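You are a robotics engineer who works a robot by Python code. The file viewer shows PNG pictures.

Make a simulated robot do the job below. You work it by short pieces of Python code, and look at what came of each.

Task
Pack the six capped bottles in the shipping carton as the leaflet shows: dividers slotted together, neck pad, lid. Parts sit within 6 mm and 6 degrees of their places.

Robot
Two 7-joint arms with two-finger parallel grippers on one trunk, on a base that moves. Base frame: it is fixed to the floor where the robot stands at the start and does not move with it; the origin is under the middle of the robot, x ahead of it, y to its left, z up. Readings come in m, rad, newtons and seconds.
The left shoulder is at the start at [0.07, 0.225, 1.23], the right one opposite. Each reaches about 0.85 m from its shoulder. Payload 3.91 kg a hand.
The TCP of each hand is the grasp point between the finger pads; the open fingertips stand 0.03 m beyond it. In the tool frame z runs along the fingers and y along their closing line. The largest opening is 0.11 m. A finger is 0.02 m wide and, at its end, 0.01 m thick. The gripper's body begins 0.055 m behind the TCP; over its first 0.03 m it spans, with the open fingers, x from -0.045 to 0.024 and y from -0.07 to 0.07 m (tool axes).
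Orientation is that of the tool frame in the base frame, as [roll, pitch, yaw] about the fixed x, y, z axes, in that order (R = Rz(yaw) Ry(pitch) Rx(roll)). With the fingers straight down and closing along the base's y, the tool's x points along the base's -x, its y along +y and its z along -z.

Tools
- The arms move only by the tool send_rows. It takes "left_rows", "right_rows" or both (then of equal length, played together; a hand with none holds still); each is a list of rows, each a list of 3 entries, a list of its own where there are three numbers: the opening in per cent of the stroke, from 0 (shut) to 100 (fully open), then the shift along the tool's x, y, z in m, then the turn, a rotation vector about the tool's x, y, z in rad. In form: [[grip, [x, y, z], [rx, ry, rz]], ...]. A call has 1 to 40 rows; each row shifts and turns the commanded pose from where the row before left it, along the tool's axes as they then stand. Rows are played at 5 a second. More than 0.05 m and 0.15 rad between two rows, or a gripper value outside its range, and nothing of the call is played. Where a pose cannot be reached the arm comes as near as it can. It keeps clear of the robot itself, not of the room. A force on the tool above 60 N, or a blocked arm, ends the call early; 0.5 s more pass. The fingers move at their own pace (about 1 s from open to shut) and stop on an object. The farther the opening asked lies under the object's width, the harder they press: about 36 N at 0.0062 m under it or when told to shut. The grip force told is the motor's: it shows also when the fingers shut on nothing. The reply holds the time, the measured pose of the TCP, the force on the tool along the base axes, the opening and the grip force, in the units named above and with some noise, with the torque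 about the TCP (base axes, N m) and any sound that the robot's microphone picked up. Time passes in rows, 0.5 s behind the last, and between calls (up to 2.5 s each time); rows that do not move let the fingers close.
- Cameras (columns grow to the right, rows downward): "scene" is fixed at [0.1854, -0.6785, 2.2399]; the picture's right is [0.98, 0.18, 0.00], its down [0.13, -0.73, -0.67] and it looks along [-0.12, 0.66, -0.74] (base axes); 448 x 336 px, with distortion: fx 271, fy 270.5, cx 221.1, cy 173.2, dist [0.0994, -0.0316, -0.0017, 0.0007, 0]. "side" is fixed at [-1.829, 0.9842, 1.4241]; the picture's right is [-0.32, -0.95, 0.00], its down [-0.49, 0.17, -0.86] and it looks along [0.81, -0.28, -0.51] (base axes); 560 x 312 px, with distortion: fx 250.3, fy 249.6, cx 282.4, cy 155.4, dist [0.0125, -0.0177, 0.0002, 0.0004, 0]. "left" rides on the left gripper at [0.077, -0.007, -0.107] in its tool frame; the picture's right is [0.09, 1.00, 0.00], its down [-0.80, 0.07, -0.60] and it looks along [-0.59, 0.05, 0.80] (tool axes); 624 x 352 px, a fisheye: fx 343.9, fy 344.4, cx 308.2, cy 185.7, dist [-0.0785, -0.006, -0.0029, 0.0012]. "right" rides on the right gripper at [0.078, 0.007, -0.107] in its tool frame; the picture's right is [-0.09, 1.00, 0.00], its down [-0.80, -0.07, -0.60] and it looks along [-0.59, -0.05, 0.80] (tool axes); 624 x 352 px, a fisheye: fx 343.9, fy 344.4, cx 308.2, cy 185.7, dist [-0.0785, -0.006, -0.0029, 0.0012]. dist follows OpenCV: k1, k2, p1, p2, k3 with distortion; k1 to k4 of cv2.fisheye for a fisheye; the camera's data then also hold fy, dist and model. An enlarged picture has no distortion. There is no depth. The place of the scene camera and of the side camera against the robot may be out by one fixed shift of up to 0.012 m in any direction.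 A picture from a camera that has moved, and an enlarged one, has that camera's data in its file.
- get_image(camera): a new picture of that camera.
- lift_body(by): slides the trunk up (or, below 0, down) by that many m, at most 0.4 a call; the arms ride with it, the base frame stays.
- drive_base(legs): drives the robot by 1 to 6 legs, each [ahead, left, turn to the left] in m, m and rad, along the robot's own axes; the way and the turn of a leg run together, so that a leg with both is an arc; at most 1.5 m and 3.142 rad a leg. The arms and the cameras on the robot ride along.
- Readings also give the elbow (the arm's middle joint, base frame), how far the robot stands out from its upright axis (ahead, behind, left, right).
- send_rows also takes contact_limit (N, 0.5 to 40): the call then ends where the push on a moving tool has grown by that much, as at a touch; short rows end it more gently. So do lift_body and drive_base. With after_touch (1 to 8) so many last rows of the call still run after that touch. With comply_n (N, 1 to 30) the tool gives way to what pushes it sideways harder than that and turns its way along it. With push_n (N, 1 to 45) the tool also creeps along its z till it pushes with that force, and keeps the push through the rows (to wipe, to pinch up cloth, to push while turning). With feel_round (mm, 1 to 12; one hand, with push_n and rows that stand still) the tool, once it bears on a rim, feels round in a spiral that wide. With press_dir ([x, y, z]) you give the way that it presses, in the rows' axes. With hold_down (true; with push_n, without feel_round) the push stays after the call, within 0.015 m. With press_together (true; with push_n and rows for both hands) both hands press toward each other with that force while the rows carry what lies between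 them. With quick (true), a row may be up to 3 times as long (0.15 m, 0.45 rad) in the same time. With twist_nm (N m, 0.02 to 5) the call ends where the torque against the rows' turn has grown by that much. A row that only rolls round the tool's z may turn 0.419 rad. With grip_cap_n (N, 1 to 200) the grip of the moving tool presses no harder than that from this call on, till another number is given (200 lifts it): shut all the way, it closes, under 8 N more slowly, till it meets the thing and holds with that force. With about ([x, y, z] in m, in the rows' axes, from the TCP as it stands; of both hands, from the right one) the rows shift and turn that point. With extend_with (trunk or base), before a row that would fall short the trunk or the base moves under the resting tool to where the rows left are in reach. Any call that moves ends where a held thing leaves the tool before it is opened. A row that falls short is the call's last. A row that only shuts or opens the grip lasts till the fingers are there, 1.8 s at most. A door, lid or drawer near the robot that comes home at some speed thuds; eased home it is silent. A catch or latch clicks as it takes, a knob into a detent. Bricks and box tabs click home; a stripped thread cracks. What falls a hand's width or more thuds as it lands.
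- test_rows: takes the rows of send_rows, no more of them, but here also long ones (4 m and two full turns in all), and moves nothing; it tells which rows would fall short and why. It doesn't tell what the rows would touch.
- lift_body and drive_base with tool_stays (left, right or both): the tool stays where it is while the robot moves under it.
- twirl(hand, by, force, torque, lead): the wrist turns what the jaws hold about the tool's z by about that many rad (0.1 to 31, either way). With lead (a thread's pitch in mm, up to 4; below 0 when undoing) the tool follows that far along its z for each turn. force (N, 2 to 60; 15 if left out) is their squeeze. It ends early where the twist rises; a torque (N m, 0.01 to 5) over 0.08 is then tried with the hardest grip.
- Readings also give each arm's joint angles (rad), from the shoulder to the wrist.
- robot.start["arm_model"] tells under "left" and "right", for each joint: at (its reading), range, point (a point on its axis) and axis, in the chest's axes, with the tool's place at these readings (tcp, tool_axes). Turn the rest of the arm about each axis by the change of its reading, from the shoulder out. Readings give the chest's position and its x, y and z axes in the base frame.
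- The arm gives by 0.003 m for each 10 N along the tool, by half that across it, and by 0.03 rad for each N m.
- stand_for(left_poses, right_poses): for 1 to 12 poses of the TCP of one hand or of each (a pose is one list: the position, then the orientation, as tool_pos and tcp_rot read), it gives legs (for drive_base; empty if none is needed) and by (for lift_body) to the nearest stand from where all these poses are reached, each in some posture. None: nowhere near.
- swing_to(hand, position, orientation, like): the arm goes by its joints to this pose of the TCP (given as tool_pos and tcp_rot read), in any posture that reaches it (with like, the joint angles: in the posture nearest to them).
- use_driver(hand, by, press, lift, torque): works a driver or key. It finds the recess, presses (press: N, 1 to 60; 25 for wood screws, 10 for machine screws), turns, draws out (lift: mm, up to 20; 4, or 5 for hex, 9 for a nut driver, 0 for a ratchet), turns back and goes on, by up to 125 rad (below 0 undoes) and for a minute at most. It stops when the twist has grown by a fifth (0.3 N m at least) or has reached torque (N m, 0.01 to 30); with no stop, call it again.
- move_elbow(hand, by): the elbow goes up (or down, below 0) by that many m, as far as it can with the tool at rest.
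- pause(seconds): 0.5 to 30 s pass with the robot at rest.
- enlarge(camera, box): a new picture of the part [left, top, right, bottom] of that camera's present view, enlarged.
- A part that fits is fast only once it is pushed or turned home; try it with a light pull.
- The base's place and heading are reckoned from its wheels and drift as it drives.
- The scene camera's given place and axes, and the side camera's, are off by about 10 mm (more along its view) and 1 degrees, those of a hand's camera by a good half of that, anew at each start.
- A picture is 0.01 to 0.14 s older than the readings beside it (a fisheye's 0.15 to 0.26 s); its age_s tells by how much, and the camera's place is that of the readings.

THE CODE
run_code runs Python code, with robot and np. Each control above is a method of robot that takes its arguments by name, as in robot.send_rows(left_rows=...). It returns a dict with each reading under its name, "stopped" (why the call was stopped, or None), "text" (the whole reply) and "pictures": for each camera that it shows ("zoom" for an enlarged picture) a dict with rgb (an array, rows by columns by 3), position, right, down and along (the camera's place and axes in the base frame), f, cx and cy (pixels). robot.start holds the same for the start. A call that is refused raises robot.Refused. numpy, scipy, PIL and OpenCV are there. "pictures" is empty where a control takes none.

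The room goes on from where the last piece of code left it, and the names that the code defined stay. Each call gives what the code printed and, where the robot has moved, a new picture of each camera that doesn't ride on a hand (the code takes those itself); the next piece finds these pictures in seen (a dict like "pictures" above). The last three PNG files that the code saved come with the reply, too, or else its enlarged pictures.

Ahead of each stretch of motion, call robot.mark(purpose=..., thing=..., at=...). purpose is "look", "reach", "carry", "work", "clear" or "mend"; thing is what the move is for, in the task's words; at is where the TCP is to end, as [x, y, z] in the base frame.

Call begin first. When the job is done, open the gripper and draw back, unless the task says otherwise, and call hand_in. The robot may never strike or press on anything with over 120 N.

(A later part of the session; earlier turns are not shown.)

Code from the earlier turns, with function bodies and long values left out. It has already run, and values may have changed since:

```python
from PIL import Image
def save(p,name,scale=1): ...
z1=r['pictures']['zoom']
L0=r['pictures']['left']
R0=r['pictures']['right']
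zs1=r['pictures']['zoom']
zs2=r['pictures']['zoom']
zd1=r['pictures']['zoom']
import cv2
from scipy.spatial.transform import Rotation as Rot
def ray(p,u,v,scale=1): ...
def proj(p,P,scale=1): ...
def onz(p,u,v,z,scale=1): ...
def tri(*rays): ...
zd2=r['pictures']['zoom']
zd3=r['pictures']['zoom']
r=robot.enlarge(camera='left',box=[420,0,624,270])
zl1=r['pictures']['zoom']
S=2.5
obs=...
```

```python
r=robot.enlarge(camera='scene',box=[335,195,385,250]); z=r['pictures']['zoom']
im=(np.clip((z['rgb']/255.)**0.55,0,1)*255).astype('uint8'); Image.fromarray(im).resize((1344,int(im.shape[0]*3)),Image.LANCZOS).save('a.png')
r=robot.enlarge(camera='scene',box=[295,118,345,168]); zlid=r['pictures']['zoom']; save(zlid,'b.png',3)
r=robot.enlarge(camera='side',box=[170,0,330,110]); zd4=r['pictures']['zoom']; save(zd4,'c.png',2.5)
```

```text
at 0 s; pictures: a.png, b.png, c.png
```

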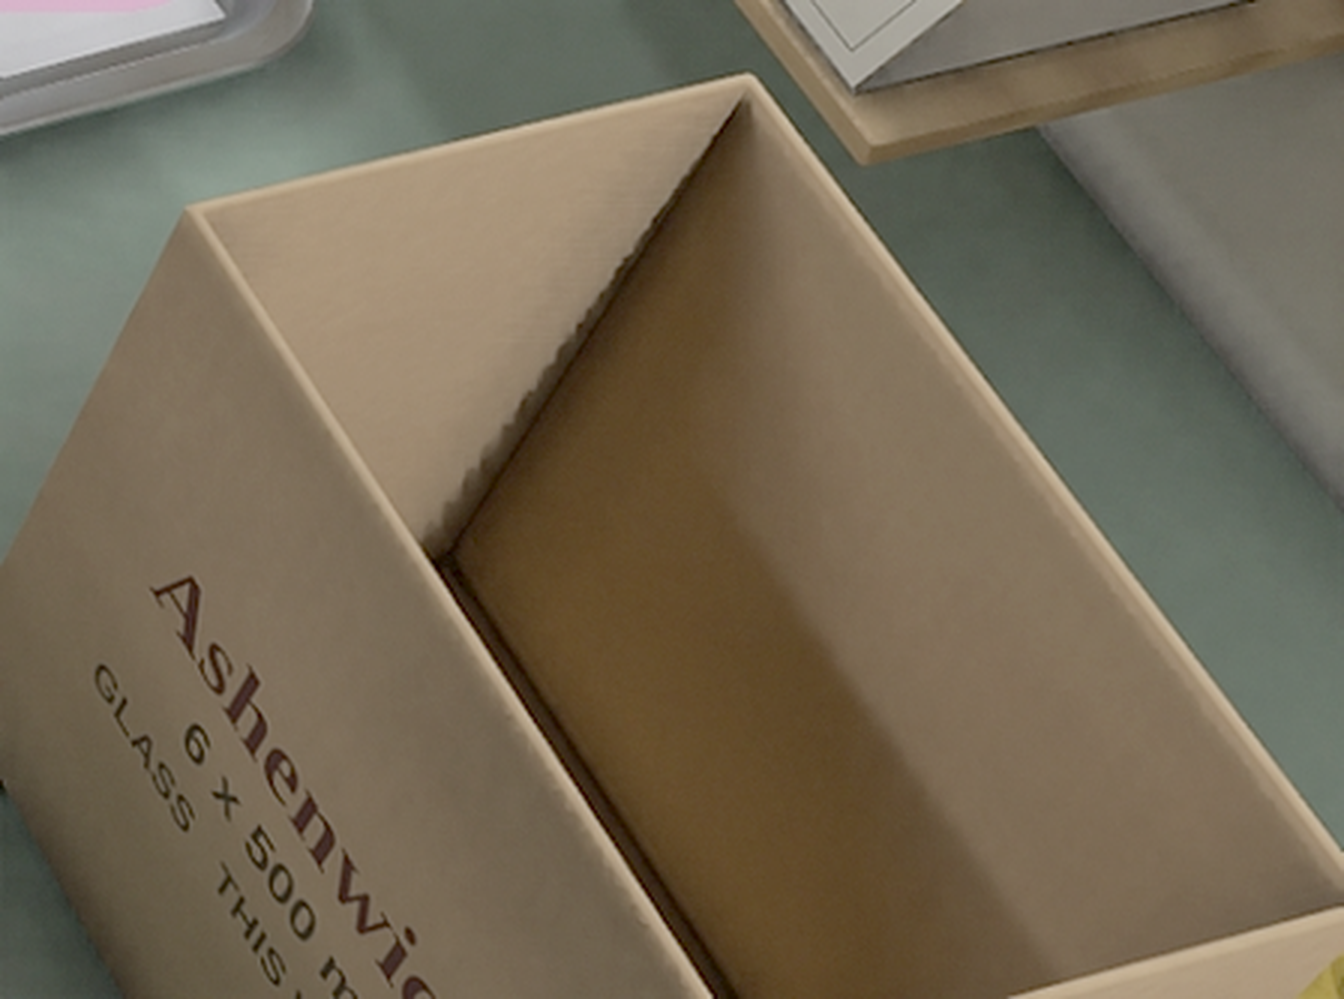

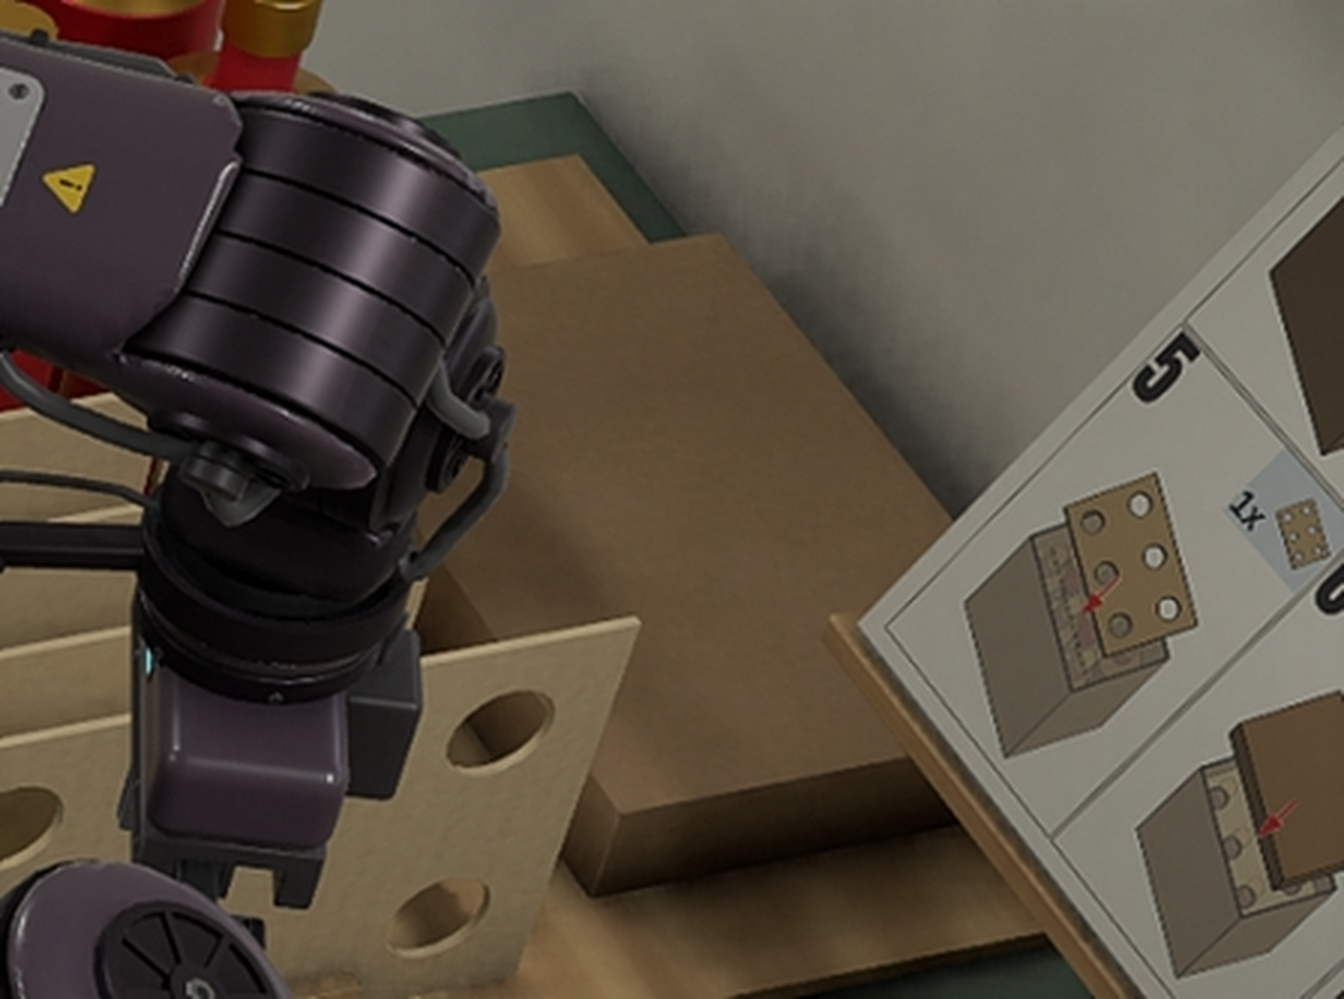

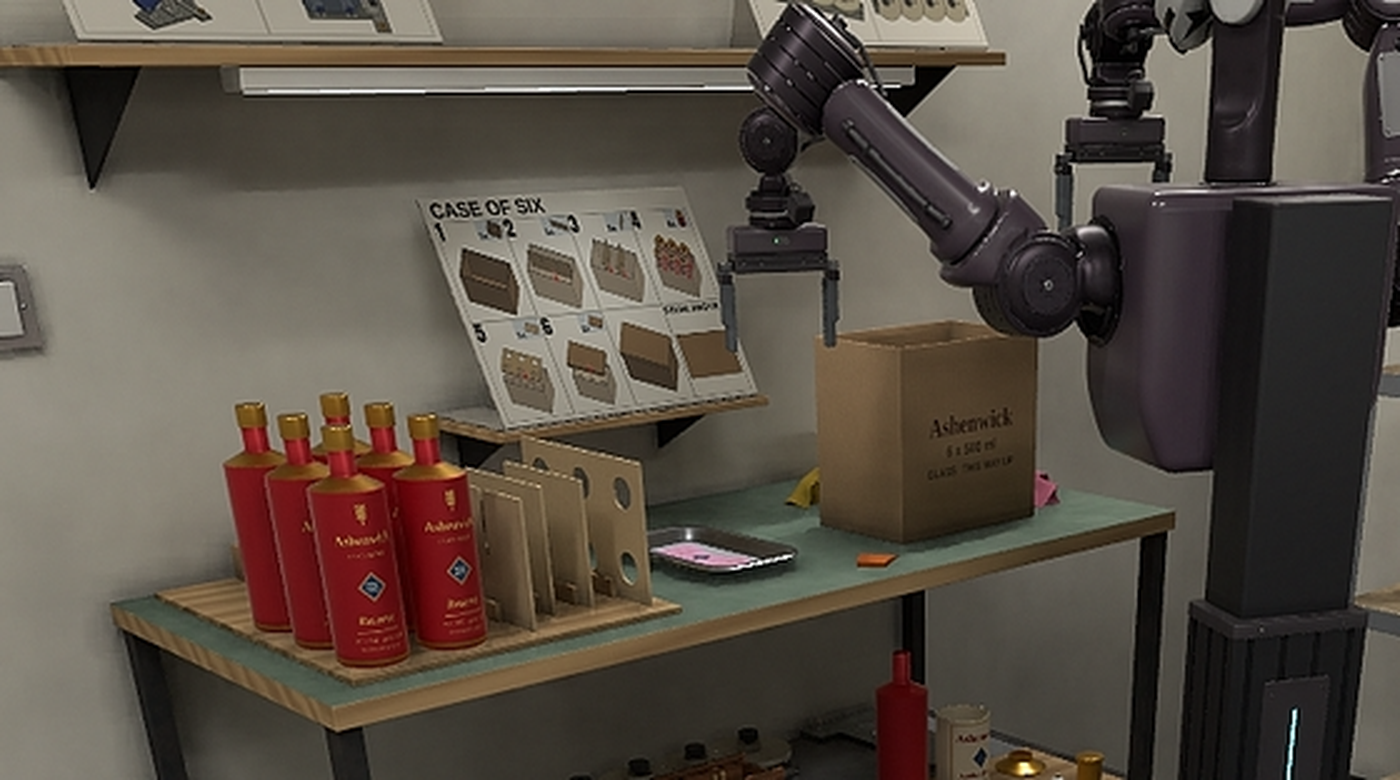

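```python
from scipy.optimize import least_squares
CAMN={}
def tag(p,cam,st=0):
    p['cam']=cam; p['st']=st; return p
for p in (zs1,zs2,zlid,z1): tag(p,'scene')
for p in (zd1,zd2,zd3,zd4): tag(p,'side')
tag(zl1,'left');tag(L0,'left');tag(R0,'right')
CAL={c:np.zeros(6) for c in ('scene','side','left','right')}   # shift and turn in camera axes
STN={0:np.zeros(3)}    # reported frame -> world (x,y,heading about PIV)
PIV={0:np.zeros(3)}
def st_T(s,k):
    R=Rot.from_rotvec([0,0,s[2]]).as_matrix(); return R, PIV[k]-R@PIV[k]+np.array([s[0],s[1],0])
def corr(p,cal=None,stn=None):
    cal=cal or CAL; stn=stn or STN
    c=cal[p['cam']]; A=np.array([p['right'],p['down'],p['along']]).T
    U,_,Vt=np.linalg.svd(A); A=U@Vt
    pos=np.array(p['position'])+A@c[:3]; A=A@Rot.from_rotvec(c[3:]).as_matrix()
    if p['cam'] in('left','right'):
        R,t=st_T(stn[p['st']],p['st']); pos=R@pos+t; A=R@A
    q=dict(p); q['position']=pos; q['right'],q['down'],q['along']=A.T; return q
obs['s1_top_F']=[(zd3,651,265,S),(zl1,1067,975,S)]
obs['orange']=[(L0,402,267,2),(R0,936,235,2),(zs2,139,305,S)]
del obs['orange']
obs['or1']=[(L0,382,165,2),(R0,936,155,2)]
obs['or2']=[(L0,429,187,2),(R0,967,176,2)]
obs['or3']=[(L0,402,267,2),(R0,936,235,2),(zs2,172,256,S)]
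obs['c_top_FR']=[(zs2,608,538,S)]
obs['c_bot_BL']=[(zd2,420,608,S),(L0,424,468,2)]
obs['c_bot_BR']=[(zs2,700,654,S)]
obs['long_top_B']=[(zl1,1037,1327,S)]
obs['lid_top_FR']=[(zlid,622,815,3)]
obs['lid_bot_FR']=[(zlid,596,896,3)]
obs['lid_top_BL']=[(zlid,721,234,3),(zd1,294,411,S)]
obs['shelf_FL']=[(zlid,831,616,3),(zd3,533,124,S)]
obs['shelf_FR']=[(zs2,660,108,S),(zd3,1277,17,S)]
obs['table_FL']=[(zd1,462,668,S)]
obs['capFR']=[(zd1,596,208,S)]
known={'tipL1':([0.4017,0.4737,1.1374],[(zd2,226,225,S)]),'tipL2':([0.4017,0.3537,1.1374],[(zd2,442,214,S)]),'tipR2':([0.3767,-0.059,1.2441],[(zs2,22,343,S)])}
same_z=[['c_top_FL','c_top_BL','c_top_BR','c_top_FR'],['c_bot_FL','c_bot_FR','c_bot_BL','c_bot_BR','table_BL','table_FR','table_FL'],
 ['pad_top_F','pad_top_B'],['pad_bot_F','long_bot_F','s1_bot_F','board_FR','board_FL','board_BL','lid_bot_FR'],['long_top_F','long_top_B','s1_top_F','s1_top_B','s2_top_F','s2_top_B'],
 ['capBL','capML','capFL','capBR','capMR','capFR'],['lid_top_FR','lid_top_BL']]
same_xy=[['c_top_FL','c_bot_FL'],['c_top_FR','c_bot_FR'],['c_top_BL','c_bot_BL'],['c_top_BR','c_bot_BR'],['pad_top_F','pad_bot_F'],['long_top_F','long_bot_F'],['s1_top_F','s1_bot_F'],['lid_top_FR','lid_bot_FR']]
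PT={}
def BA(verbose=True):
    names=list(obs); cams=list(CAL); sts=[k for k in STN if k!=0]
    x0=[]
    for n in names:
        if n in PT: x0+=list(PT[n])
        elif len(obs[n])>1: x0+=list(tri(*[ray(corr(o[0]),*o[1:4]) for o in obs[n]])[0])
        else: o=obs[n][0]; x0+=list(onz(corr(o[0]),o[1],o[2],0.95,o[3]))
    n3=len(x0)
    for c in cams: x0+=list(CAL[c])
    for k in sts: x0+=list(STN[k])
    def unpack(x):
        P={n:x[3*i:3*i+3] for i,n in enumerate(names)}
        cal={c:x[n3+6*i:n3+6*i+6] for i,c in enumerate(cams)}
        stn={0:np.zeros(3)}; stn.update({k:x[n3+24+3*i:n3+27+3*i] for i,k in enumerate(sts)})
        return P,cal,stn
    def res(x,lab=None):
        P,cal,stn=unpack(x); out=[]; cache={}
        def one(Q,o,n,sg=1):
            if id(o[0]) not in cache: cache[id(o[0])]=corr(o[0],cal,stn)
            q=cache[id(o[0])]
            e=(proj(q,Q,o[3])-np.array(o[1:3]))
            sig=sg*np.hypot(2.0,0.0006*o[0]['f']*o[3]/np.linalg.norm(Q-q['position']))
            out.extend(e/sig)
            if lab is not None: lab.append((n,o[0]['cam'],o[0]['st'],e.round(1),round(float(np.linalg.norm(e)/sig),1)))
        for n in names:
            for o in obs[n]: one(P[n],o,n)
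        for n,kk in known.items():
            Q=np.array(kk[0],float)
            if len(kk)>2: R,t=st_T(stn[kk[2]],kk[2]); Q=R@Q+t
            for o in kk[1]: one(Q,o,n,2)
        for g in same_z:
            z=np.array([P[n][2] for n in g]); out.extend((z-z.mean())/0.0005)
        for a,b in same_xy: out.extend((P[a][:2]-P[b][:2])/(0.0005 if a[0]=='c' else 0.002))
        for c in cams:
            k=1 if c in('scene','side') else 0.5
            out.extend(cal[c][:3]/(0.012*k)); out.extend(cal[c][3:]/(0.014*k))
        for k in sts: out.extend(stn[k]/np.array([0.02,0.02,0.03]))
        return np.array(out)
    s=least_squares(res,np.array(x0),loss='soft_l1')
    P,cal,stn=unpack(s.x); PT.update(P); CAL.update(cal); STN.update(stn)
    lab=[]; res(s.x,lab)
    if verbose:
        print('cost',s.cost); print([l for l in lab if l[-1]>1.5]); print(CAL); print(STN)
BA()
TH=np.arctan2(*(PT['c_top_BL']-PT['c_top_FL'])[[1,0]]); print(np.degrees(TH), np.degrees(np.arctan2(*(PT['table_FL']-PT['table_FR'])[[1,0]]))-90)
TH=np.radians(25)
U=np.array([np.cos(TH),np.sin(TH),0]); V=np.array([-np.sin(TH),np.cos(TH),0]); Z=np.array([0,0,1.])
def uv(P): return np.array([P@U,P@V,P[2]])
def W(u,v,z): return u*U+v*V+z*Z
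for n,P in PT.items(): print(n,P,uv(P))
```

```text
cost 11.745900403878567
[('c_bot_FR', 'right', 0, array([2.5, 2.7]), 1.8)]
{'scene': array([-0.0007,  0.002 , -0.0053, -0.0055,  0.0031,  0.0025]), 'side': array([ 0.003 , -0.0021,  0.0153,  0.0135, -0.0034,  0.0032]), 'left': array([ 0.0031,  0.0011,  0.0004,  0.0044, -0.    ,  0.001 ]), 'right': array([-0.0027,  0.0006, -0.0051, -0.002 , -0.0036, -0.003 ])}
{0: array([0., 0., 0.])}
25.096607412886666 25.302714183250274
c_top_FL [0.594  0.2023 1.1059] [ 0.6238 -0.0677  1.1059]
c_top_BL [0.7536 0.2771 1.1059] [ 0.8001 -0.0674  1.1059]
c_top_BR [0.8658 0.0367 1.1058] [ 0.8002 -0.3326  1.1058]
c_bot_FL [0.5939 0.2023 0.852 ] [ 0.6238 -0.0676  0.852 ]
c_bot_FR [ 0.7061 -0.0377  0.8519] [ 0.624  -0.3326  0.8519]
pad_top_F [0.3453 0.6052 1.0284] [0.5687 0.4025 1.0284]
pad_top_B [0.5763 0.712  1.0283] [0.8232 0.4017 1.0283]
pad_bot_F [0.346  0.606  0.8614] [0.5697 0.403  0.8614]
long_top_F [0.2763 0.754  1.0106] [0.569  0.5666 1.0106]
long_bot_F [0.2776 0.7537 0.8613] [0.5701 0.5658 0.8613]
s1_top_F [0.3394 0.7226 1.0106] [0.613  0.5115 1.0106]
s1_bot_F [0.3405 0.7231 0.8613] [0.6142 0.5114 0.8613]
s1_top_B [0.4908 0.7933 1.0104] [0.7801 0.5116 1.0104]
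s2_top_F [0.3621 0.673  1.0104] [0.6126 0.457  1.0104]
s2_top_B [0.5138 0.7435 1.0104] [0.7799 0.4567 1.0104]
board_FR [0.3391 0.5689 0.8611] [0.5478 0.3722 0.8611]
board_FL [0.1538 0.9654 0.8613] [0.5473 0.8099 0.8613]
board_BL [0.6224 1.1805 0.8612] [1.063  0.8068 0.8612]
table_BL [0.6259 1.2358 0.8519] [1.0895 0.8555 0.8519]
table_FR [ 0.6696 -0.2514  0.8518] [ 0.5007 -0.5108  0.8518]
capBL [0.4061 1.0245 1.1055] [0.801  0.7569 1.1055]
capML [0.3157 0.9816 1.1055] [0.7009 0.7563 1.1055]
capFL [0.2255 0.9397 1.1054] [0.6015 0.7564 1.1054]
capBR [0.449  0.9325 1.1055] [0.801  0.6554 1.1055]
capMR [0.3581 0.8889 1.1055] [0.7002 0.6542 1.1055]
or1 [0.4761 0.2659 0.8542] [0.5438 0.0397 0.8542]
or2 [0.492  0.2997 0.8566] [0.5726 0.0637 0.8566]
or3 [0.5559 0.2755 0.8511] [0.6202 0.0148 0.8511]
c_top_FR [ 0.7061 -0.0377  1.1059] [ 0.624  -0.3326  1.1059]
c_bot_BL [0.7537 0.2772 0.8519] [ 0.8002 -0.0673  0.8519]
c_bot_BR [0.8658 0.0368 0.8519] [ 0.8003 -0.3326  0.8519]
long_top_B [0.5061 0.8601 1.0105] [0.8222 0.5657 1.0105]
lid_top_FR [0.6058 0.7529 0.9027] [0.8672 0.4263 0.9027]
lid_bot_FR [0.6069 0.7535 0.8613] [0.8685 0.4264 0.8613]
lid_top_BL [0.6613 1.0842 0.9028] [1.0576 0.7031 0.9028]
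shelf_FL [0.6417 0.7336 1.0199] [0.8916 0.3937 1.0199]
shelf_FR [0.8282 0.3282 1.0207] [ 0.8893 -0.0525  1.0207]
table_FL [0.0843 0.9869 0.8519] [0.4934 0.8588 0.8519]
capFR [0.2611 0.8492 1.1055] [0.5955 0.6593 1.1055]
at 0 s; pictures: none, as the robot has not moved
```

```python
sc0=tag(robot.start['pictures']['scene'],'scene')
r=robot.enlarge(camera='scene',box=[295,35,395,135]); zsh=tag(r['pictures']['zoom'],'scene'); save(zsh,'a.png',2.5)
r=robot.enlarge(camera='left',box=[500,20,620,140]); zl2=tag(r['pictures']['zoom'],'left'); save(zl2,'b.png',2)
AM=robot.start['arm_model']
def fk(h,q,chain=False):
    m=AM[h]; R=np.eye(3); t=np.zeros(3); pts=[]; axs=[]
    for i in range(7):
        a=np.array(m['axis'][i]); a=a/np.linalg.norm(a); p=np.array(m['point'][i])
        pts.append(R@p+t); axs.append(R@a)
        th=q[i]-m['at'][i]; K=np.array([[0,-a[2],a[1]],[a[2],0,-a[0]],[-a[1],a[0],0]])
        Ri=np.eye(3)+np.sin(th)*K+(1-np.cos(th))*K@K
        t=R@(p-Ri@p)+t; R=R@Ri
    P=R@np.array(m['tcp'])+t; A=R@np.array(m['tool_axes']).T
    return (P,A,np.array(pts),np.array(axs)) if chain else (P,A)
def ik(h,P,A,q0,it=150,margin=0.03):
    rg=np.array(AM[h]['range']); lo=rg[:,0]+margin; hi=rg[:,1]-margin; q=np.clip(np.array(q0,float),lo,hi)
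    for _ in range(it):
        p,a,pts,axs=fk(h,q,True)
        e=np.r_[P-p,0.3*Rot.from_matrix(A@a.T).as_rotvec()]
        if np.linalg.norm(e)<2e-4: break
        J=np.vstack([np.cross(axs,p-pts).T,0.3*axs.T]); free=np.ones(7,bool)
        for _ in range(3):
            Jf=J*free; dq=Jf.T@np.linalg.solve(Jf@Jf.T+2e-4*np.eye(6),e)
            bad=((q<=lo+1e-9)&(dq<0))|((q>=hi-1e-9)&(dq>0))
            if not (bad&free).any(): break
            free&=~bad
        dq*=min(1,0.25/max(np.abs(dq).max(),1e-9)); q=np.clip(q+dq,lo,hi)
    return q,np.linalg.norm(e)
def toolR(yaw,tilt=0):
    # yaw: direction (from the bench normal) that the camera looks to; tilt: fingers lean that way
    return Rot.from_rotvec([0,0,TH+np.radians(yaw)]).as_matrix()@Rot.from_rotvec([0,-np.radians(tilt),0]).as_matrix()@np.diag([-1.,1,-1])
print(toolR(-25),toolR(-25,30))
def to_chest(P,A,b):
    Rb=Rot.from_rotvec([0,0,TH+np.radians(b[2])]).as_matrix(); o=W(b[0],b[1],b[3])
    return Rb.T@(P-o),Rb.T@A
```

```text
[[-1.  0.  0.]
 [ 0.  1.  0.]
 [ 0.  0. -1.]] [[-0.866  0.     0.5  ]
 [ 0.     1.     0.   ]
 [-0.5    0.    -0.866]]
at 0 s; pictures: a.png, b.png
```

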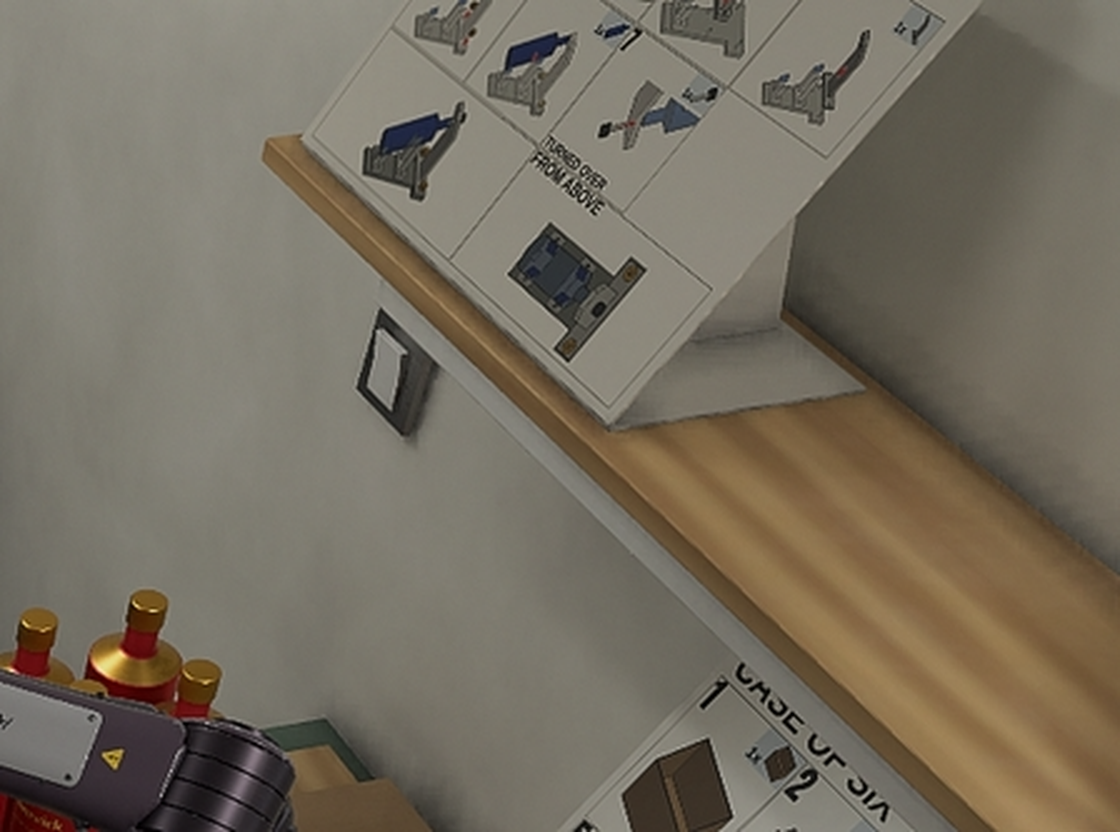

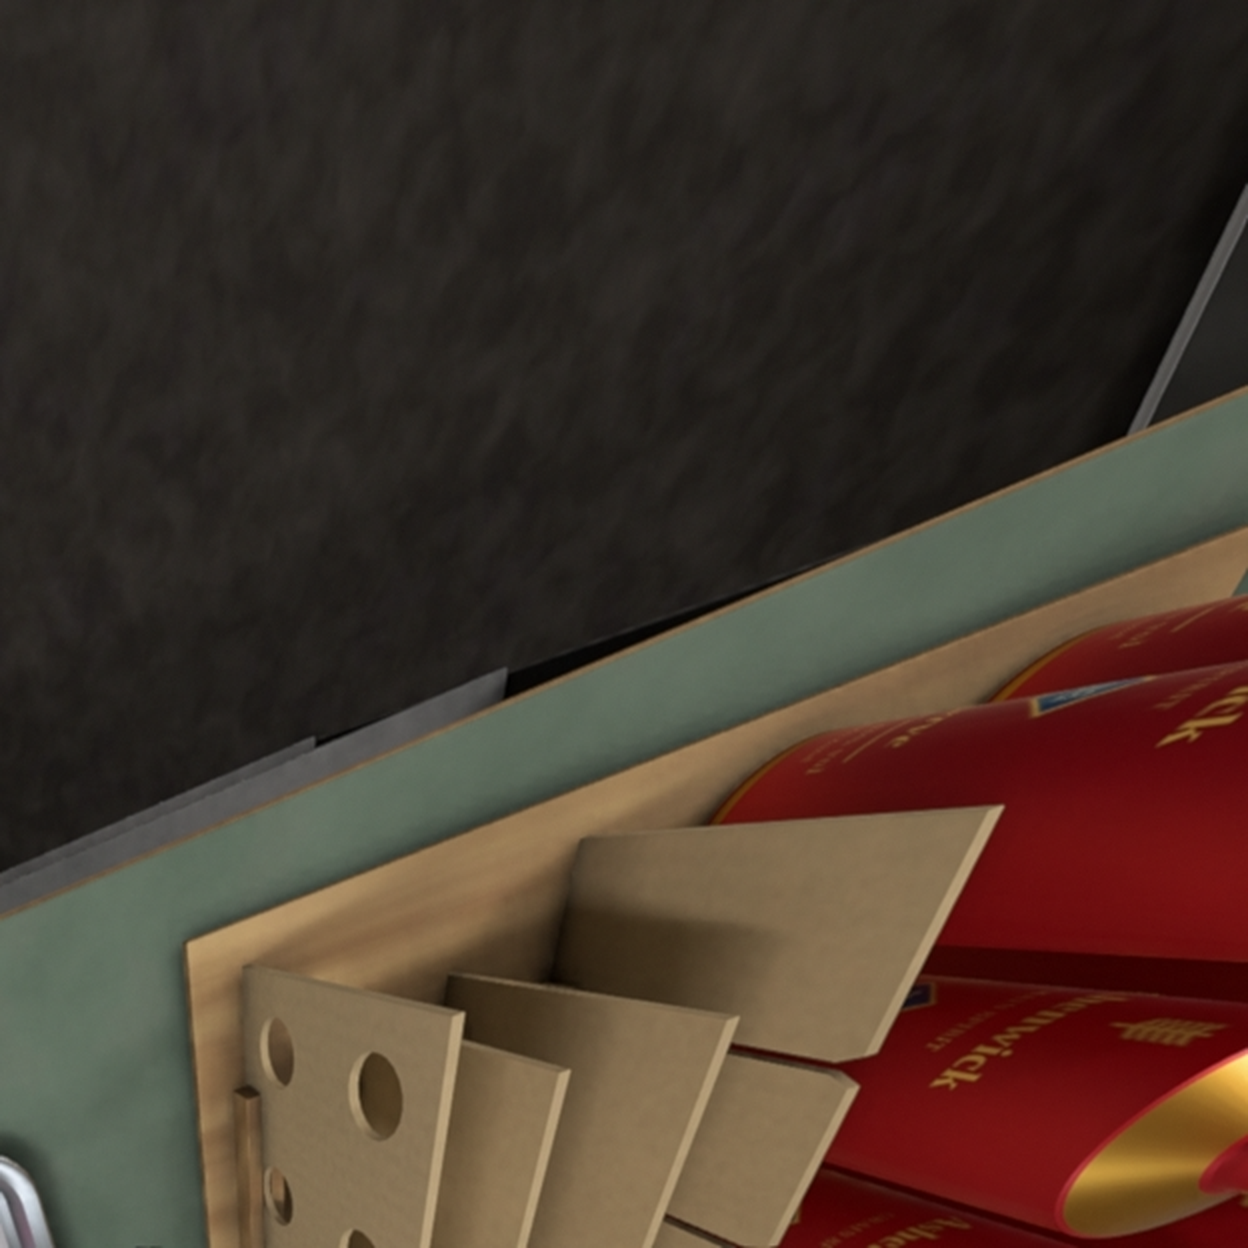

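```python
def uz(o1,o2):
    (a,d),(b,e)=ray(corr(o1[0]),*o1[1:]),ray(corr(o2[0]),*o2[1:])
    a,d,b,e=map(uv,(a,d,b,e)); t=np.linalg.solve(np.array([[d[0],-e[0]],[d[2],-e[2]]]),(b-a)[[0,2]]); return a+d*t[0],b+e*t[1]
print('upper shelf',uz((zsh,262,160,S),(zd4,1005,64,S)))
print('tube',uz((zsh,382,310,S),(zd4,240,94,S)))
for a,b in (((990,806),(1004,805)),((728,1017),(739,1018)),((452,1013),(464,1013))):
    print(uv(onz(corr(zl2),*a,1.0105,2)),uv(onz(corr(zl2),*b,1.0105,2)))
for a in ((866,1056),(880,1056),(846,1076),(858,1086)): print(uv(onz(corr(zl2),*a,1.0105,2)))
for a in ((377,1052),(380,1139),(349,1092),(403,1098)):
    o,d=ray(corr(zl2),*a,2); print('hole',uv(o+d*(0.4005-o@V)/(d@V)))
qL0=robot.start['left_joint angles']; qR0=robot.start['right_joint angles']
def best(h,P,A,b,q0):
    p,a=to_chest(P,A,b); return ik(h,p,a,q0)
import time; t=time.time()
poses={'long_pick':(W(.696,.566,1.02),toolR(0)),'long_up':(W(.696,.566,1.29),toolR(0)),
 'long_over':(W(.712,-.2,1.29),toolR(-90)),'long_in':(W(.712,-.2,1.01),toolR(-90)),
 'sh_pick':(W(.70,.511,1.02),toolR(0)),'sh_over':(W(.72,-.243,1.29),toolR(0)),'sh_in':(W(.72,-.243,1.01),toolR(0)),
 'BL':(W(.80,.757,1.09),toolR(45,25)),'BLup':(W(.80,.757,1.2),toolR(45,25)),'FL':(W(.60,.757,1.09),toolR(45,25)),
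 'cell_over':(W(.755,-.286,1.37),toolR(-50,25)),'cell':(W(.755,-.286,1.09),toolR(-50,25)),'cellN':(W(.67,-.114,1.09),toolR(-50,25)),}
for b in ([0.19,0.05,-25,1.3],[0.19,0.05,-25,1.4],[0.19,0.08,-40,1.35]):
    print(b); q=qL0
    for n,(P,A) in poses.items():
        q,e=best('left',P,A,b,qL0); print('  ',n,q.round(2),round(e,4), uv(W(b[0],b[1],b[3])+Rot.from_rotvec([0,0,TH+np.radians(b[2])]).apply(fk('left',q,True)[2][3])).round(2))
print(time.time()-t)
```

```text
upper shelf (array([0.8656, 0.8436, 1.4341]), array([ 0.8656, -0.5058,  1.4341]))
tube (array([0.8749, 0.6594, 1.4055]), array([0.8749, 0.6707, 1.4055]))
[0.5685 0.5646 1.0105] [0.5697 0.5686 1.0105]
[0.6124 0.5098 1.0105] [0.6142 0.5138 1.0105]
[0.5758 0.4128 1.0105] [0.5773 0.417  1.0105]
[0.6468 0.5651 1.0105]
[0.6486 0.5702 1.0105]
[0.6532 0.5614 1.0105]
[0.6595 0.5677 1.0105]
hole [0.5902 0.4005 0.9885]
hole [0.6265 0.4005 0.9953]
hole [0.6122 0.4005 0.9701]
hole [0.6045 0.4005 1.0076]
[0.19, 0.05, -25, 1.3]
   long_pick [ 0.46  1.96 -1.03  1.43 -1.08  0.41  1.7 ] 0.0001 [0.43 0.5  1.39]
   long_up [ 0.01  2.44 -0.67  1.18 -1.44  1.02  1.36] 0.0001 [0.44 0.4  1.52]
   long_over [-1.05  2.54  1.53  1.65 -1.44  0.42  1.57] 0.1548 [0.61 0.27 1.43]
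   long_in [-1.12  2.54  1.    1.82 -0.88  0.23  1.68] 0.1601 [0.62 0.27 1.4 ]
   sh_pick [ 0.46  1.97 -0.96  1.6  -1.1   0.34  1.85] 0.0 [0.43 0.5  1.4 ]
   sh_over [-1.12  2.54  1.59  1.57 -1.44  0.38  2.97] 0.191 [0.62 0.27 1.41]
   sh_in [-1.12  2.54  1.    1.73 -0.87  0.29  2.97] 0.2076 [0.62 0.27 1.4 ]
   BL [-0.52  1.78 -0.12  0.52 -0.92  0.47  2.1 ] 0.0001 [0.51 0.47 1.34]
   BLup [-0.52  1.96 -0.32  0.41 -0.98  0.77  2.13] 0.0001 [0.53 0.45 1.39]
   FL [ 1.08  2.3  -1.53  1.38 -0.89  0.2   2.04] 0.0001 [0.3  0.51 1.39]
   cell_over [-1.12  2.54  1.8   1.59 -1.44  0.12  2.21] 0.1807 [0.62 0.27 1.42]
   cell [-1.12  2.54  1.09  1.78 -0.7   0.01  2.33] 0.1581 [0.62 0.27 1.4 ]
   cellN [-1.12  2.54  1.15  1.99 -0.99 -0.07  2.5 ] 0.0154 [0.62 0.27 1.41]
[0.19, 0.05, -25, 1.4]
   long_pick [ 0.38  1.78 -1.14  1.33 -0.87  0.35  1.74] 0.0 [0.46 0.5  1.45]
   long_up [ 0.29  2.2  -0.69  1.35 -1.4   0.66  1.53] 0.0 [0.42 0.46 1.57]
   long_over [-1.12  2.54  1.48  1.69 -1.44  0.35  1.58] 0.145 [0.62 0.27 1.51]
   long_in [-1.12  2.54  0.8   1.87 -0.67  0.15  1.68] 0.1976 [0.62 0.27 1.5 ]
   sh_pick [ 0.33  1.79 -1.04  1.49 -0.89  0.26  1.87] 0.0001 [0.46 0.5  1.45]
   sh_over [-1.12  2.54  1.48  1.61 -1.44  0.37  2.97] 0.1875 [0.62 0.27 1.51]
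   sh_in [-1.12  2.54  0.89  1.84 -0.79  0.14  2.97] 0.2451 [0.62 0.27 1.5 ]
   BL [ 1.17  1.32 -1.74  0.17 -0.88  0.42  1.93] 0.0001 [0.54 0.45 1.36]
   BLup [-0.49  1.79 -0.15  0.52 -0.93  0.49  2.1 ] 0.0001 [0.51 0.47 1.45]
   FL [ 1.14  2.18 -1.84  1.34 -0.61  0.16  2.13] 0.0001 [0.32 0.52 1.46]
   cell_over [-1.12  2.54  1.66  1.5  -1.33  0.08  2.16] 0.1812 [0.62 0.27 1.52]
   cell [-1.12  2.54  0.93  1.84 -0.57 -0.06  2.33] 0.1896 [0.62 0.27 1.5 ]
   cellN [-1.12  2.54  0.83  2.02 -0.64 -0.19  2.43] 0.049 [0.62 0.27 1.5 ]
[0.19, 0.08, -40, 1.35]
   long_pick [ 0.83  2.15 -1.7   1.51 -0.82  0.42  1.77] 0.0002 [0.47 0.48 1.45]
   long_up [ 0.54  2.47 -1.09  1.37 -1.44  0.78  1.42] 0.0 [0.43 0.43 1.55]
   long_over [-0.98  2.54  1.28  1.53 -1.44  0.46  1.63] 0.0816 [0.65 0.19 1.49]
   long_in [-1.12  2.54  0.78  1.72 -0.81  0.25  1.8 ] 0.1049 [0.67 0.18 1.45]
   sh_pick [ 0.78  2.17 -1.6   1.67 -0.82  0.34  1.9 ] 0.0 [0.47 0.48 1.46]
   sh_over [-1.1   2.54  1.37  1.39 -1.44  0.41  2.97] 0.1205 [0.66 0.18 1.47]
   sh_in [-1.12  2.54  0.83  1.56 -0.89  0.38  2.97] 0.1701 [0.67 0.18 1.45]
   BL [ 1.08  1.91 -1.78  0.7  -0.78  0.41  2.16] 0.0 [0.51 0.48 1.39]
   BLup [ 0.75  1.98 -1.32  0.61 -1.04  0.46  1.99] 0.0 [0.52 0.47 1.43]
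   FL [ 2.09  2.54 -1.23  1.09 -1.44 -0.64  1.34] 0.0096 [0.34 0.48 1.24]
   cell_over [-1.12  2.54  1.64  1.43 -1.44  0.04  2.25] 0.0913 [0.66 0.18 1.47]
   cell [-1.12  2.54  0.91  1.67 -0.7  -0.01  2.45] 0.0941 [0.67 0.18 1.45]
   cellN [-0.89  2.54  0.67  2.09 -0.73 -0.14  2.72] 0.0 [0.65 0.2  1.5 ]
4.338208913803101
at 0 s; pictures: none, as the robot has not moved
```

```python
rng=np.random.default_rng(0)
def sols(h,P,A,b,n=25):
    p,a=to_chest(P,A,b); rg=np.array(AM[h]['range']); out=[]
    for i in range(n):
        q0=rg[:,0]+(rg[:,1]-rg[:,0])*rng.uniform(0.1,0.9,7)
        q,e=ik(h,p,a,q0,it=50)
        if e<1e-3: out.append(q)
    return out
def elb(h,q,b): return uv(W(b[0],b[1],b[3])+Rot.from_rotvec([0,0,TH+np.radians(b[2])]).apply(fk(h,q,True)[2][3]))
def marg(h,q):
    rg=np.array(AM[h]['range']); return np.minimum(q-rg[:,0],rg[:,1]-q).min()
b=[0.19,0.05,-25,1.33]
for n,(P,A) in poses.items():
    ss=sols('left',P,A,b); ss.sort(key=lambda q:-marg('left',q)); print(n,len(ss))
    for q in ss[:4]: print('    ',q.round(2),elb('left',q,b).round(2))
```

```text
long_pick 7
     [ 1.31  1.82 -1.57  1.32 -1.34  0.13  1.52] [0.42 0.51 1.35]
     [ 1.44  1.82 -1.65  1.31 -1.38  0.09  1.5 ] [0.42 0.52 1.34]
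     [ 1.45  1.82 -1.66  1.31 -1.38  0.08  1.5 ] [0.42 0.52 1.34]
     [-1.1   2.47 -1.18  1.44  0.91  0.45  2.96] [0.61 0.32 1.43]
long_up 15
     [ 0.04  2.49 -0.79  1.34 -1.13  1.05  1.61] [0.43 0.4  1.56]
     [ 0.03  2.5  -0.81  1.35 -1.1   1.06  1.64] [0.43 0.39 1.56]
     [ 0.02  2.52 -0.83  1.37 -1.03  1.08  1.68] [0.43 0.39 1.57]
     [ 0.1   2.36 -0.65  1.25 -1.43  0.89  1.43] [0.43 0.42 1.54]
long_over 5
     [ 2.29 -0.31 -2.54  0.79 -1.27  1.29  1.38] [0.5  0.04 1.5 ]
     [ 2.29 -0.31 -2.54  0.79 -1.27  1.29  1.37] [0.5  0.04 1.5 ]
     [ 2.29 -0.31 -2.54  0.79 -1.27  1.29  1.38] [0.5  0.04 1.5 ]
     [ 2.29 -0.31 -2.54  0.79 -1.27  1.29  1.38] [0.5  0.04 1.5 ]
long_in 12
     [ 1.64 -0.1  -2.02  0.83 -1.27  0.35  1.4 ] [0.59 0.06 1.34]
     [ 0.67 -0.26 -0.38  1.15  0.16 -1.86 -0.84] [0.48 0.07 1.12]
     [ 0.68 -0.25 -0.41  1.14  0.26 -1.86 -0.91] [0.49 0.07 1.12]
     [ 0.69 -0.25 -0.44  1.13  0.37 -1.87 -1.  ] [0.49 0.07 1.12]
sh_pick 8
     [ 0.16  2.01 -0.9   1.61 -0.85  0.41  1.96] [0.46 0.48 1.44]
     [ 0.03  2.07 -0.86  1.63 -0.72  0.46  2.04] [0.47 0.47 1.46]
     [-0.24  2.21 -0.85  1.66 -0.4   0.54  2.22] [0.5  0.43 1.49]
     [ 0.7   1.87 -1.15  1.55 -1.15  0.24  1.79] [0.43 0.51 1.39]
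sh_over 0
sh_in 8
     [ 1.21 -0.3  -0.29  0.28 -1.24 -1.39  2.04] [0.55 0.02 1.25]
     [ 0.81 -0.34 -0.31  0.89  0.   -1.76  0.89] [0.5  0.04 1.15]
     [ 0.81 -0.34 -0.32  0.89  0.05 -1.76  0.85] [0.5  0.04 1.15]
     [ 0.82 -0.35 -0.23  0.87 -0.27 -1.76  1.12] [0.5  0.04 1.15]
BL 23
     [ 0.69  0.98  1.01  0.67  0.63 -1.29 -0.73] [0.55 0.41 1.22]
     [ 0.4   0.98  1.12  0.79 -0.12 -1.38  0.01] [0.52 0.43 1.19]
     [ 0.41  0.97  1.12  0.79 -0.06 -1.38 -0.05] [0.52 0.43 1.19]
     [-0.49  1.79 -0.36  0.63 -0.71  0.54  2.32] [0.51 0.47 1.37]
BLup 22
     [ 0.89  1.12  0.69  0.65  0.72 -1.49 -0.74] [0.55 0.43 1.27]
     [ 0.76  1.11  0.78  0.73  0.52 -1.54 -0.55] [0.55 0.43 1.25]
     [ 0.73  1.1   0.81  0.75  0.45 -1.55 -0.49] [0.54 0.43 1.25]
     [ 0.68  1.1   0.86  0.78  0.31 -1.56 -0.37] [0.54 0.44 1.24]
FL 19
     [ 0.14  0.64  1.66  1.46 -0.04 -1.69 -0.42] [0.45 0.39 1.1 ]
     [ 0.14  0.64  1.67  1.46 -0.11 -1.69 -0.37] [0.46 0.39 1.1 ]
     [ 1.96  0.99  1.53  1.29  1.15 -0.11 -2.68] [0.58 0.4  1.39]
     [ 0.07  0.72  1.47  1.35  0.93 -1.71 -1.18] [0.45 0.41 1.12]
cell_over 5
     [ 1.74 -0.37  0.27  0.34 -1.23 -1.76  1.11] [0.55 0.01 1.4 ]
     [ 2.21 -0.37 -2.35  0.41 -1.19  1.    2.12] [0.5  0.02 1.48]
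     [ 2.21 -0.37 -2.35  0.41 -1.19  1.    2.12] [0.5  0.02 1.48]
     [ 1.74 -0.37  0.27  0.34 -1.23 -1.76  1.11] [0.55 0.01 1.4 ]
cell 14
     [ 1.4  -0.03 -1.19  0.81 -1.27 -0.52  1.77] [0.6  0.07 1.29]
     [ 1.35 -0.04 -1.06  0.8  -1.29 -0.63  1.7 ] [0.6  0.07 1.27]
     [ 0.94 -0.24 -0.3   0.96 -0.96 -1.42  0.94] [0.54 0.05 1.18]
     [ 0.87 -0.27 -0.27  1.04 -0.74 -1.48  0.7 ] [0.52 0.05 1.16]
cellN 14
     [ 1.93  0.54 -1.99  1.93 -0.99 -0.14  2.51] [0.63 0.24 1.42]
     [ 2.01  0.5  -2.09  1.94 -0.91 -0.1   2.54] [0.63 0.23 1.44]
     [ 0.24 -0.12 -0.34  1.99  0.03 -1.83 -0.12] [0.41 0.15 1.05]
     [ 0.26 -0.09 -0.37  1.99  0.14 -1.83 -0.18] [0.42 0.15 1.05]
at 0 s; pictures: none, as the robot has not moved
```

```python
def ik6(h,P,q0,margin):
    # tool down, yaw free
    rg=np.array(AM[h]['range']); lo=rg[:,0]+margin; hi=rg[:,1]-margin; q=np.clip(np.array(q0,float),lo,hi)
    for _ in range(40):
        p,a,pts,axs=fk(h,q,True); w=np.cross(a[:,2],[0,0,-1.])
        e=np.r_[P-p,0.3*w[:2]]
        if np.linalg.norm(e)<5e-4: break
        J=np.vstack([np.cross(axs,p-pts).T,0.3*axs.T[:2]]); free=np.ones(7,bool); free[6]=False
        for _ in range(3):
            Jf=J*free; dq=Jf.T@np.linalg.solve(Jf@Jf.T+2e-4*np.eye(5),e)
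            bad=((q<=lo+1e-9)&(dq<0))|((q>=hi-1e-9)&(dq>0))
            if not (bad&free).any(): break
            free&=~bad
        dq*=min(1,0.3/max(np.abs(dq).max(),1e-9)); q=np.clip(q+dq,lo,hi)
    return q,np.linalg.norm(e)
for dz in (0.05,-0.08,-0.2,-0.33,-0.43):
    print('tcp z - shoulder z',dz)
    for x in (0.4,0.47,0.52,0.57,0.62):
        s=''
        for y in np.arange(-0.2,0.71,0.05):
            ok=False
            for q0 in ([1.9,0.3,-2.0,1.3,-1.2,0.4,2],[1.3,1.6,-1.6,1.3,-1.2,0.3,2]):
                q,e=ik6('left',np.array([x,y,dz]),q0,0.05)
                if e<1.5e-3 and q[2]<-0.6: ok=True;break
            s+='#' if ok else '.'
        print('  x',x,s)
print('       y from -0.2 in 0.05 steps')
```

```text
tcp z - shoulder z 0.05
  x 0.4 .#######..........#
  x 0.47 ..######...........
  x 0.52 .....##............
  x 0.57 ...................
  x 0.62 ...................
tcp z - shoulder z -0.08
  x 0.4 .#########.........
  x 0.47 ..#########........
  x 0.52 ...########........
  x 0.57 ...########........
  x 0.62 ......###..........
tcp z - shoulder z -0.2
  x 0.4 .###########.......
  x 0.47 .##############....
  x 0.52 ..##############...
  x 0.57 ...############....
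  x 0.62 ....#########......
tcp z - shoulder z -0.33
  x 0.4 .##################
  x 0.47 .#################.
  x 0.52 ..###############..
  x 0.57 ...#############...
  x 0.62 ....##########.....
tcp z - shoulder z -0.43
  x 0.4 .##################
  x 0.47 ..################.
  x 0.52 ..###############..
  x 0.57 ....###########....
  x 0.62 .....########......
       y from -0.2 in 0.05 steps
at 0 s; pictures: none, as the robot has not moved
```

```python
from scipy.spatial.transform import Slerp
from scipy.ndimage import gaussian_filter1d
ST={'r':robot.start,'st':0,'grip':{'left':100,'right':100}}
def upd(r):
    if 'left_tool_pos' in r: ST['r']=r
    return r
def rep_pose(h,r=None):
    r=r or ST['r']; return np.array(r[h+'_tool_pos'],float),Rot.from_euler('xyz',r[h+'_tcp_rot']).as_matrix()
def to_world(P,A,k=None):
    k=ST['st'] if k is None else k; R,t=st_T(STN[k],k); return R@P+t,R@A
def to_rep(P,A=np.eye(3)):
    k=ST['st']; R,t=st_T(STN[k],k); return R.T@(P-t),R.T@A
def pose(h,r=None): return to_world(*rep_pose(h,r))
def dense(h,wps,rnd):
    # wps: (P, A, grip) in the world frame; corners rounded by rnd
    P0,A0=pose(h); Ps=[P0]+[w[0] for w in wps]; As=[A0]+[w[1] for w in wps]; Gs=[ST['grip'][h]]
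    for w in wps: Gs.append(w[2] if len(w)>2 and w[2] is not None else Gs[-1])
    Rs=Rot.from_matrix(np.array(As)); L=[0]
    for i in range(len(wps)):
        L.append(L[-1]+max(np.linalg.norm(Ps[i+1]-Ps[i]),(Rs[i].inv()*Rs[i+1]).magnitude()*0.3,1e-4))
    n=max(int(L[-1]/0.001),20); s=np.linspace(0,L[-1],n)
    P=np.array([np.interp(s,L,np.array(Ps)[:,j]) for j in range(3)]).T; G=np.interp(s,L,Gs)
    Q=Slerp(L,Rs)(np.clip(s,0,L[-1])).as_quat()
    for i in range(1,n):
        if Q[i]@Q[i-1]<0: Q[i]*=-1
    if rnd>0 and len(wps)>1:
        sg=rnd/(s[1]-s[0]); m=min(int(4*sg)+1,n-1)
        def sm(X):
            Y=np.vstack([2*X[0]-X[m:0:-1],X,2*X[-1]-X[-2:-m-2:-1]]); return gaussian_filter1d(Y,sg,axis=0,radius=m)[m:-m]
        P=sm(P); Q=sm(Q)
    return s,P,Q/np.linalg.norm(Q,axis=1)[:,None],G
def ease(n):
    k=np.arange(n)+0.5; w=np.minimum(1,np.minimum(k+0.3,n-k+0.1)/2.6); return np.cumsum(w)/w.sum()
def mkrows(h,d,n,pre=0,post=0):
    s,P,Q,G=d; P0,A0=pose(h); rows=[[float(G[0]),[0,0,0],[0,0,0]] for _ in range(pre)]
    for f in ease(n):
        x=min(f,1)*s[-1]; p=np.array([np.interp(x,s,P[:,j]) for j in range(3)]); a=Rot.from_quat([np.interp(x,s,Q[:,j]) for j in range(4)]).as_matrix()
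        rows.append([float(np.interp(x,s,G)),(A0.T@(p-P0)).tolist(),Rot.from_matrix(A0.T@a).as_rotvec().tolist()]); P0,A0=p,a
    return rows+[[float(G[-1]),[0,0,0],[0,0,0]] for _ in range(post)]
def plan(left=None,right=None,v=0.2,rnd=0.02,hold=0):
    D={h:dense(h,w,rnd) for h,w in (('left',left),('right',right)) if w}
    L=max(d[0][-1] for d in D.values()); n=1
    while np.diff(np.r_[0,ease(n)]).max()*L>v/5: n+=1
    return {h+'_rows':mkrows(h,d,n,post=hold) for h,d in D.items()}
def show(r,hs=('left','right')):
    print('t',r.get('time_s'),'stopped:',r['stopped'])
    for h in hs:
        P,A=pose(h,r); B=Rot.from_rotvec([0,0,-TH]).as_matrix()@A
        print(' ',h,uv(P),'zdir',B[:,2].round(3),'yaw',round(np.degrees(np.arctan2(B[1,1],B[0,1]))-90,2),'F',uv(np.array(r[h+'_force'])).round(1),'T',uv(np.array(r[h+'_torque'])).round(2),'open',r[h+'_opening'],r[h+'_gripper_force'],'q',np.round(r[h+'_joint angles'],2))
    keys=set(robot.start)
    extra=[l for l in r['text'].split('\n') if l.split(':')[0] not in keys]
    print('  base',r['robot x, y, heading'],'chest',r['chest position'],extra)
def run(rows,**kw):
    r=upd(robot.send_rows(**rows,**kw))
    for k,x in rows.items(): ST['grip'][k[:-5]]=x[-1][0]
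    show(r,[k[:-5] for k in rows]); return r
def go(left=None,right=None,v=0.2,rnd=0.02,hold=0,test=True,**kw):
    rows=plan(left,right,v,rnd,hold)
    if test:
        t=robot.test_rows(**rows); ST['test']=t
        if not test_ok(t): print('NOT RUN:',t['text']); return None
    return run(rows,**kw)
def mark(purpose,thing,P): robot.mark(purpose=purpose,thing=thing,at=[float(x) for x in to_rep(P)[0]])
def pic(cam,box=None):
    r=robot.get_image(camera=cam) if box is None else robot.enlarge(camera=cam,box=[int(round(x)) for x in box])
    return tag(r['pictures'][cam if box is None else 'zoom'],cam,ST['st'])
t=robot.test_rows(**plan(left=[(np.array([0.5,0.14,1.1]),toolR(-25))])); print(t)
t=robot.test_rows(**plan(left=[(np.array([0.42,0.40,1.15]),toolR(-25))])); print(t['text'])
for h,b,lst in (('left',[0.19,0.43,0,1.43],[(W(.696,.566,1.015),toolR(0)),(W(.696,.566,1.2),toolR(0))]),
                ('right',[0.19,0.43,0,1.43],[(W(.72,.457,1.015),toolR(0)),(W(.72,.457,1.2),toolR(0))]),
                ('left',[0.19,-0.2,0,1.43],[(W(.712,-.2,1.29),toolR(-90)),(W(.712,-.2,1.01),toolR(-90))]),
                ('right',[0.19,-0.2,0,1.43],[(W(.737,-.243,1.29),toolR(0)),(W(.737,-.243,1.01),toolR(0)),(W(.737,-.157,1.29),toolR(0)),(W(.737,-.157,1.01),toolR(0))])):
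    for P,A in lst:
        q,e=best(h,P,A,b,[1.9,0.3,-2.0,1.3,-1.2,0.4,2]); print(h,uv(P),q.round(2),round(e,4))
```

```text
{'stopped': None, 'text': 'left hand would fall short: row 9, 10 (row 9: joint 2, 5 at its end (1 is at the shoulder); short by 0.018 m and 0.0 rad; another posture of the arm reaches the last pose; with extend_with the robot looks for a place from which the rows are in reach)', 'left hand would fall short': 'row 9, 10 (row 9: joint 2, 5 at its end (1 is at the shoulder); short by 0.018 m and 0.0 rad; another posture of the arm reaches the last pose; with extend_with the robot looks for a place from which the rows are in reach)', 'pictures': {}}
every row is in reach
left [0.696 0.566 1.015] [ 1.54  0.43 -2.06  1.42 -1.07  0.05  2.58] 0.0
left [0.696 0.566 1.2  ] [ 1.89  0.52 -1.92  1.61 -1.37  0.27  2.64] 0.0
right [0.72  0.457 1.015] [ 1.46 -0.11 -2.03  0.91 -1.15  0.18  2.65] 0.0
right [0.72  0.457 1.2  ] [ 1.82 -0.02 -1.88  1.14 -1.4   0.36  2.72] 0.0001
left [ 0.712 -0.2    1.29 ] [ 2.16  0.04 -2.07  1.32 -1.27  0.68  1.23] 0.0001
left [ 0.712 -0.2    1.01 ] [ 1.62 -0.07 -2.3   1.14 -0.9   0.33  1.3 ] 0.0001
right [ 0.737 -0.243  1.29 ] [ 2.06  0.12 -1.98  1.21 -1.44  0.57  2.6 ] 0.0
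right [ 0.737 -0.243  1.01 ] [ 1.48  0.07 -2.05  1.02 -1.11  0.17  2.58] 0.0001
right [ 0.737 -0.157  1.29 ] [ 2.04 -0.17 -2.02  0.94 -1.44  0.68  2.62] 0.0
right [ 0.737 -0.157  1.01 ] [ 1.42 -0.23 -2.08  0.68 -1.15  0.27  2.58] 0.0
at 0 s; pictures: scene, side
```

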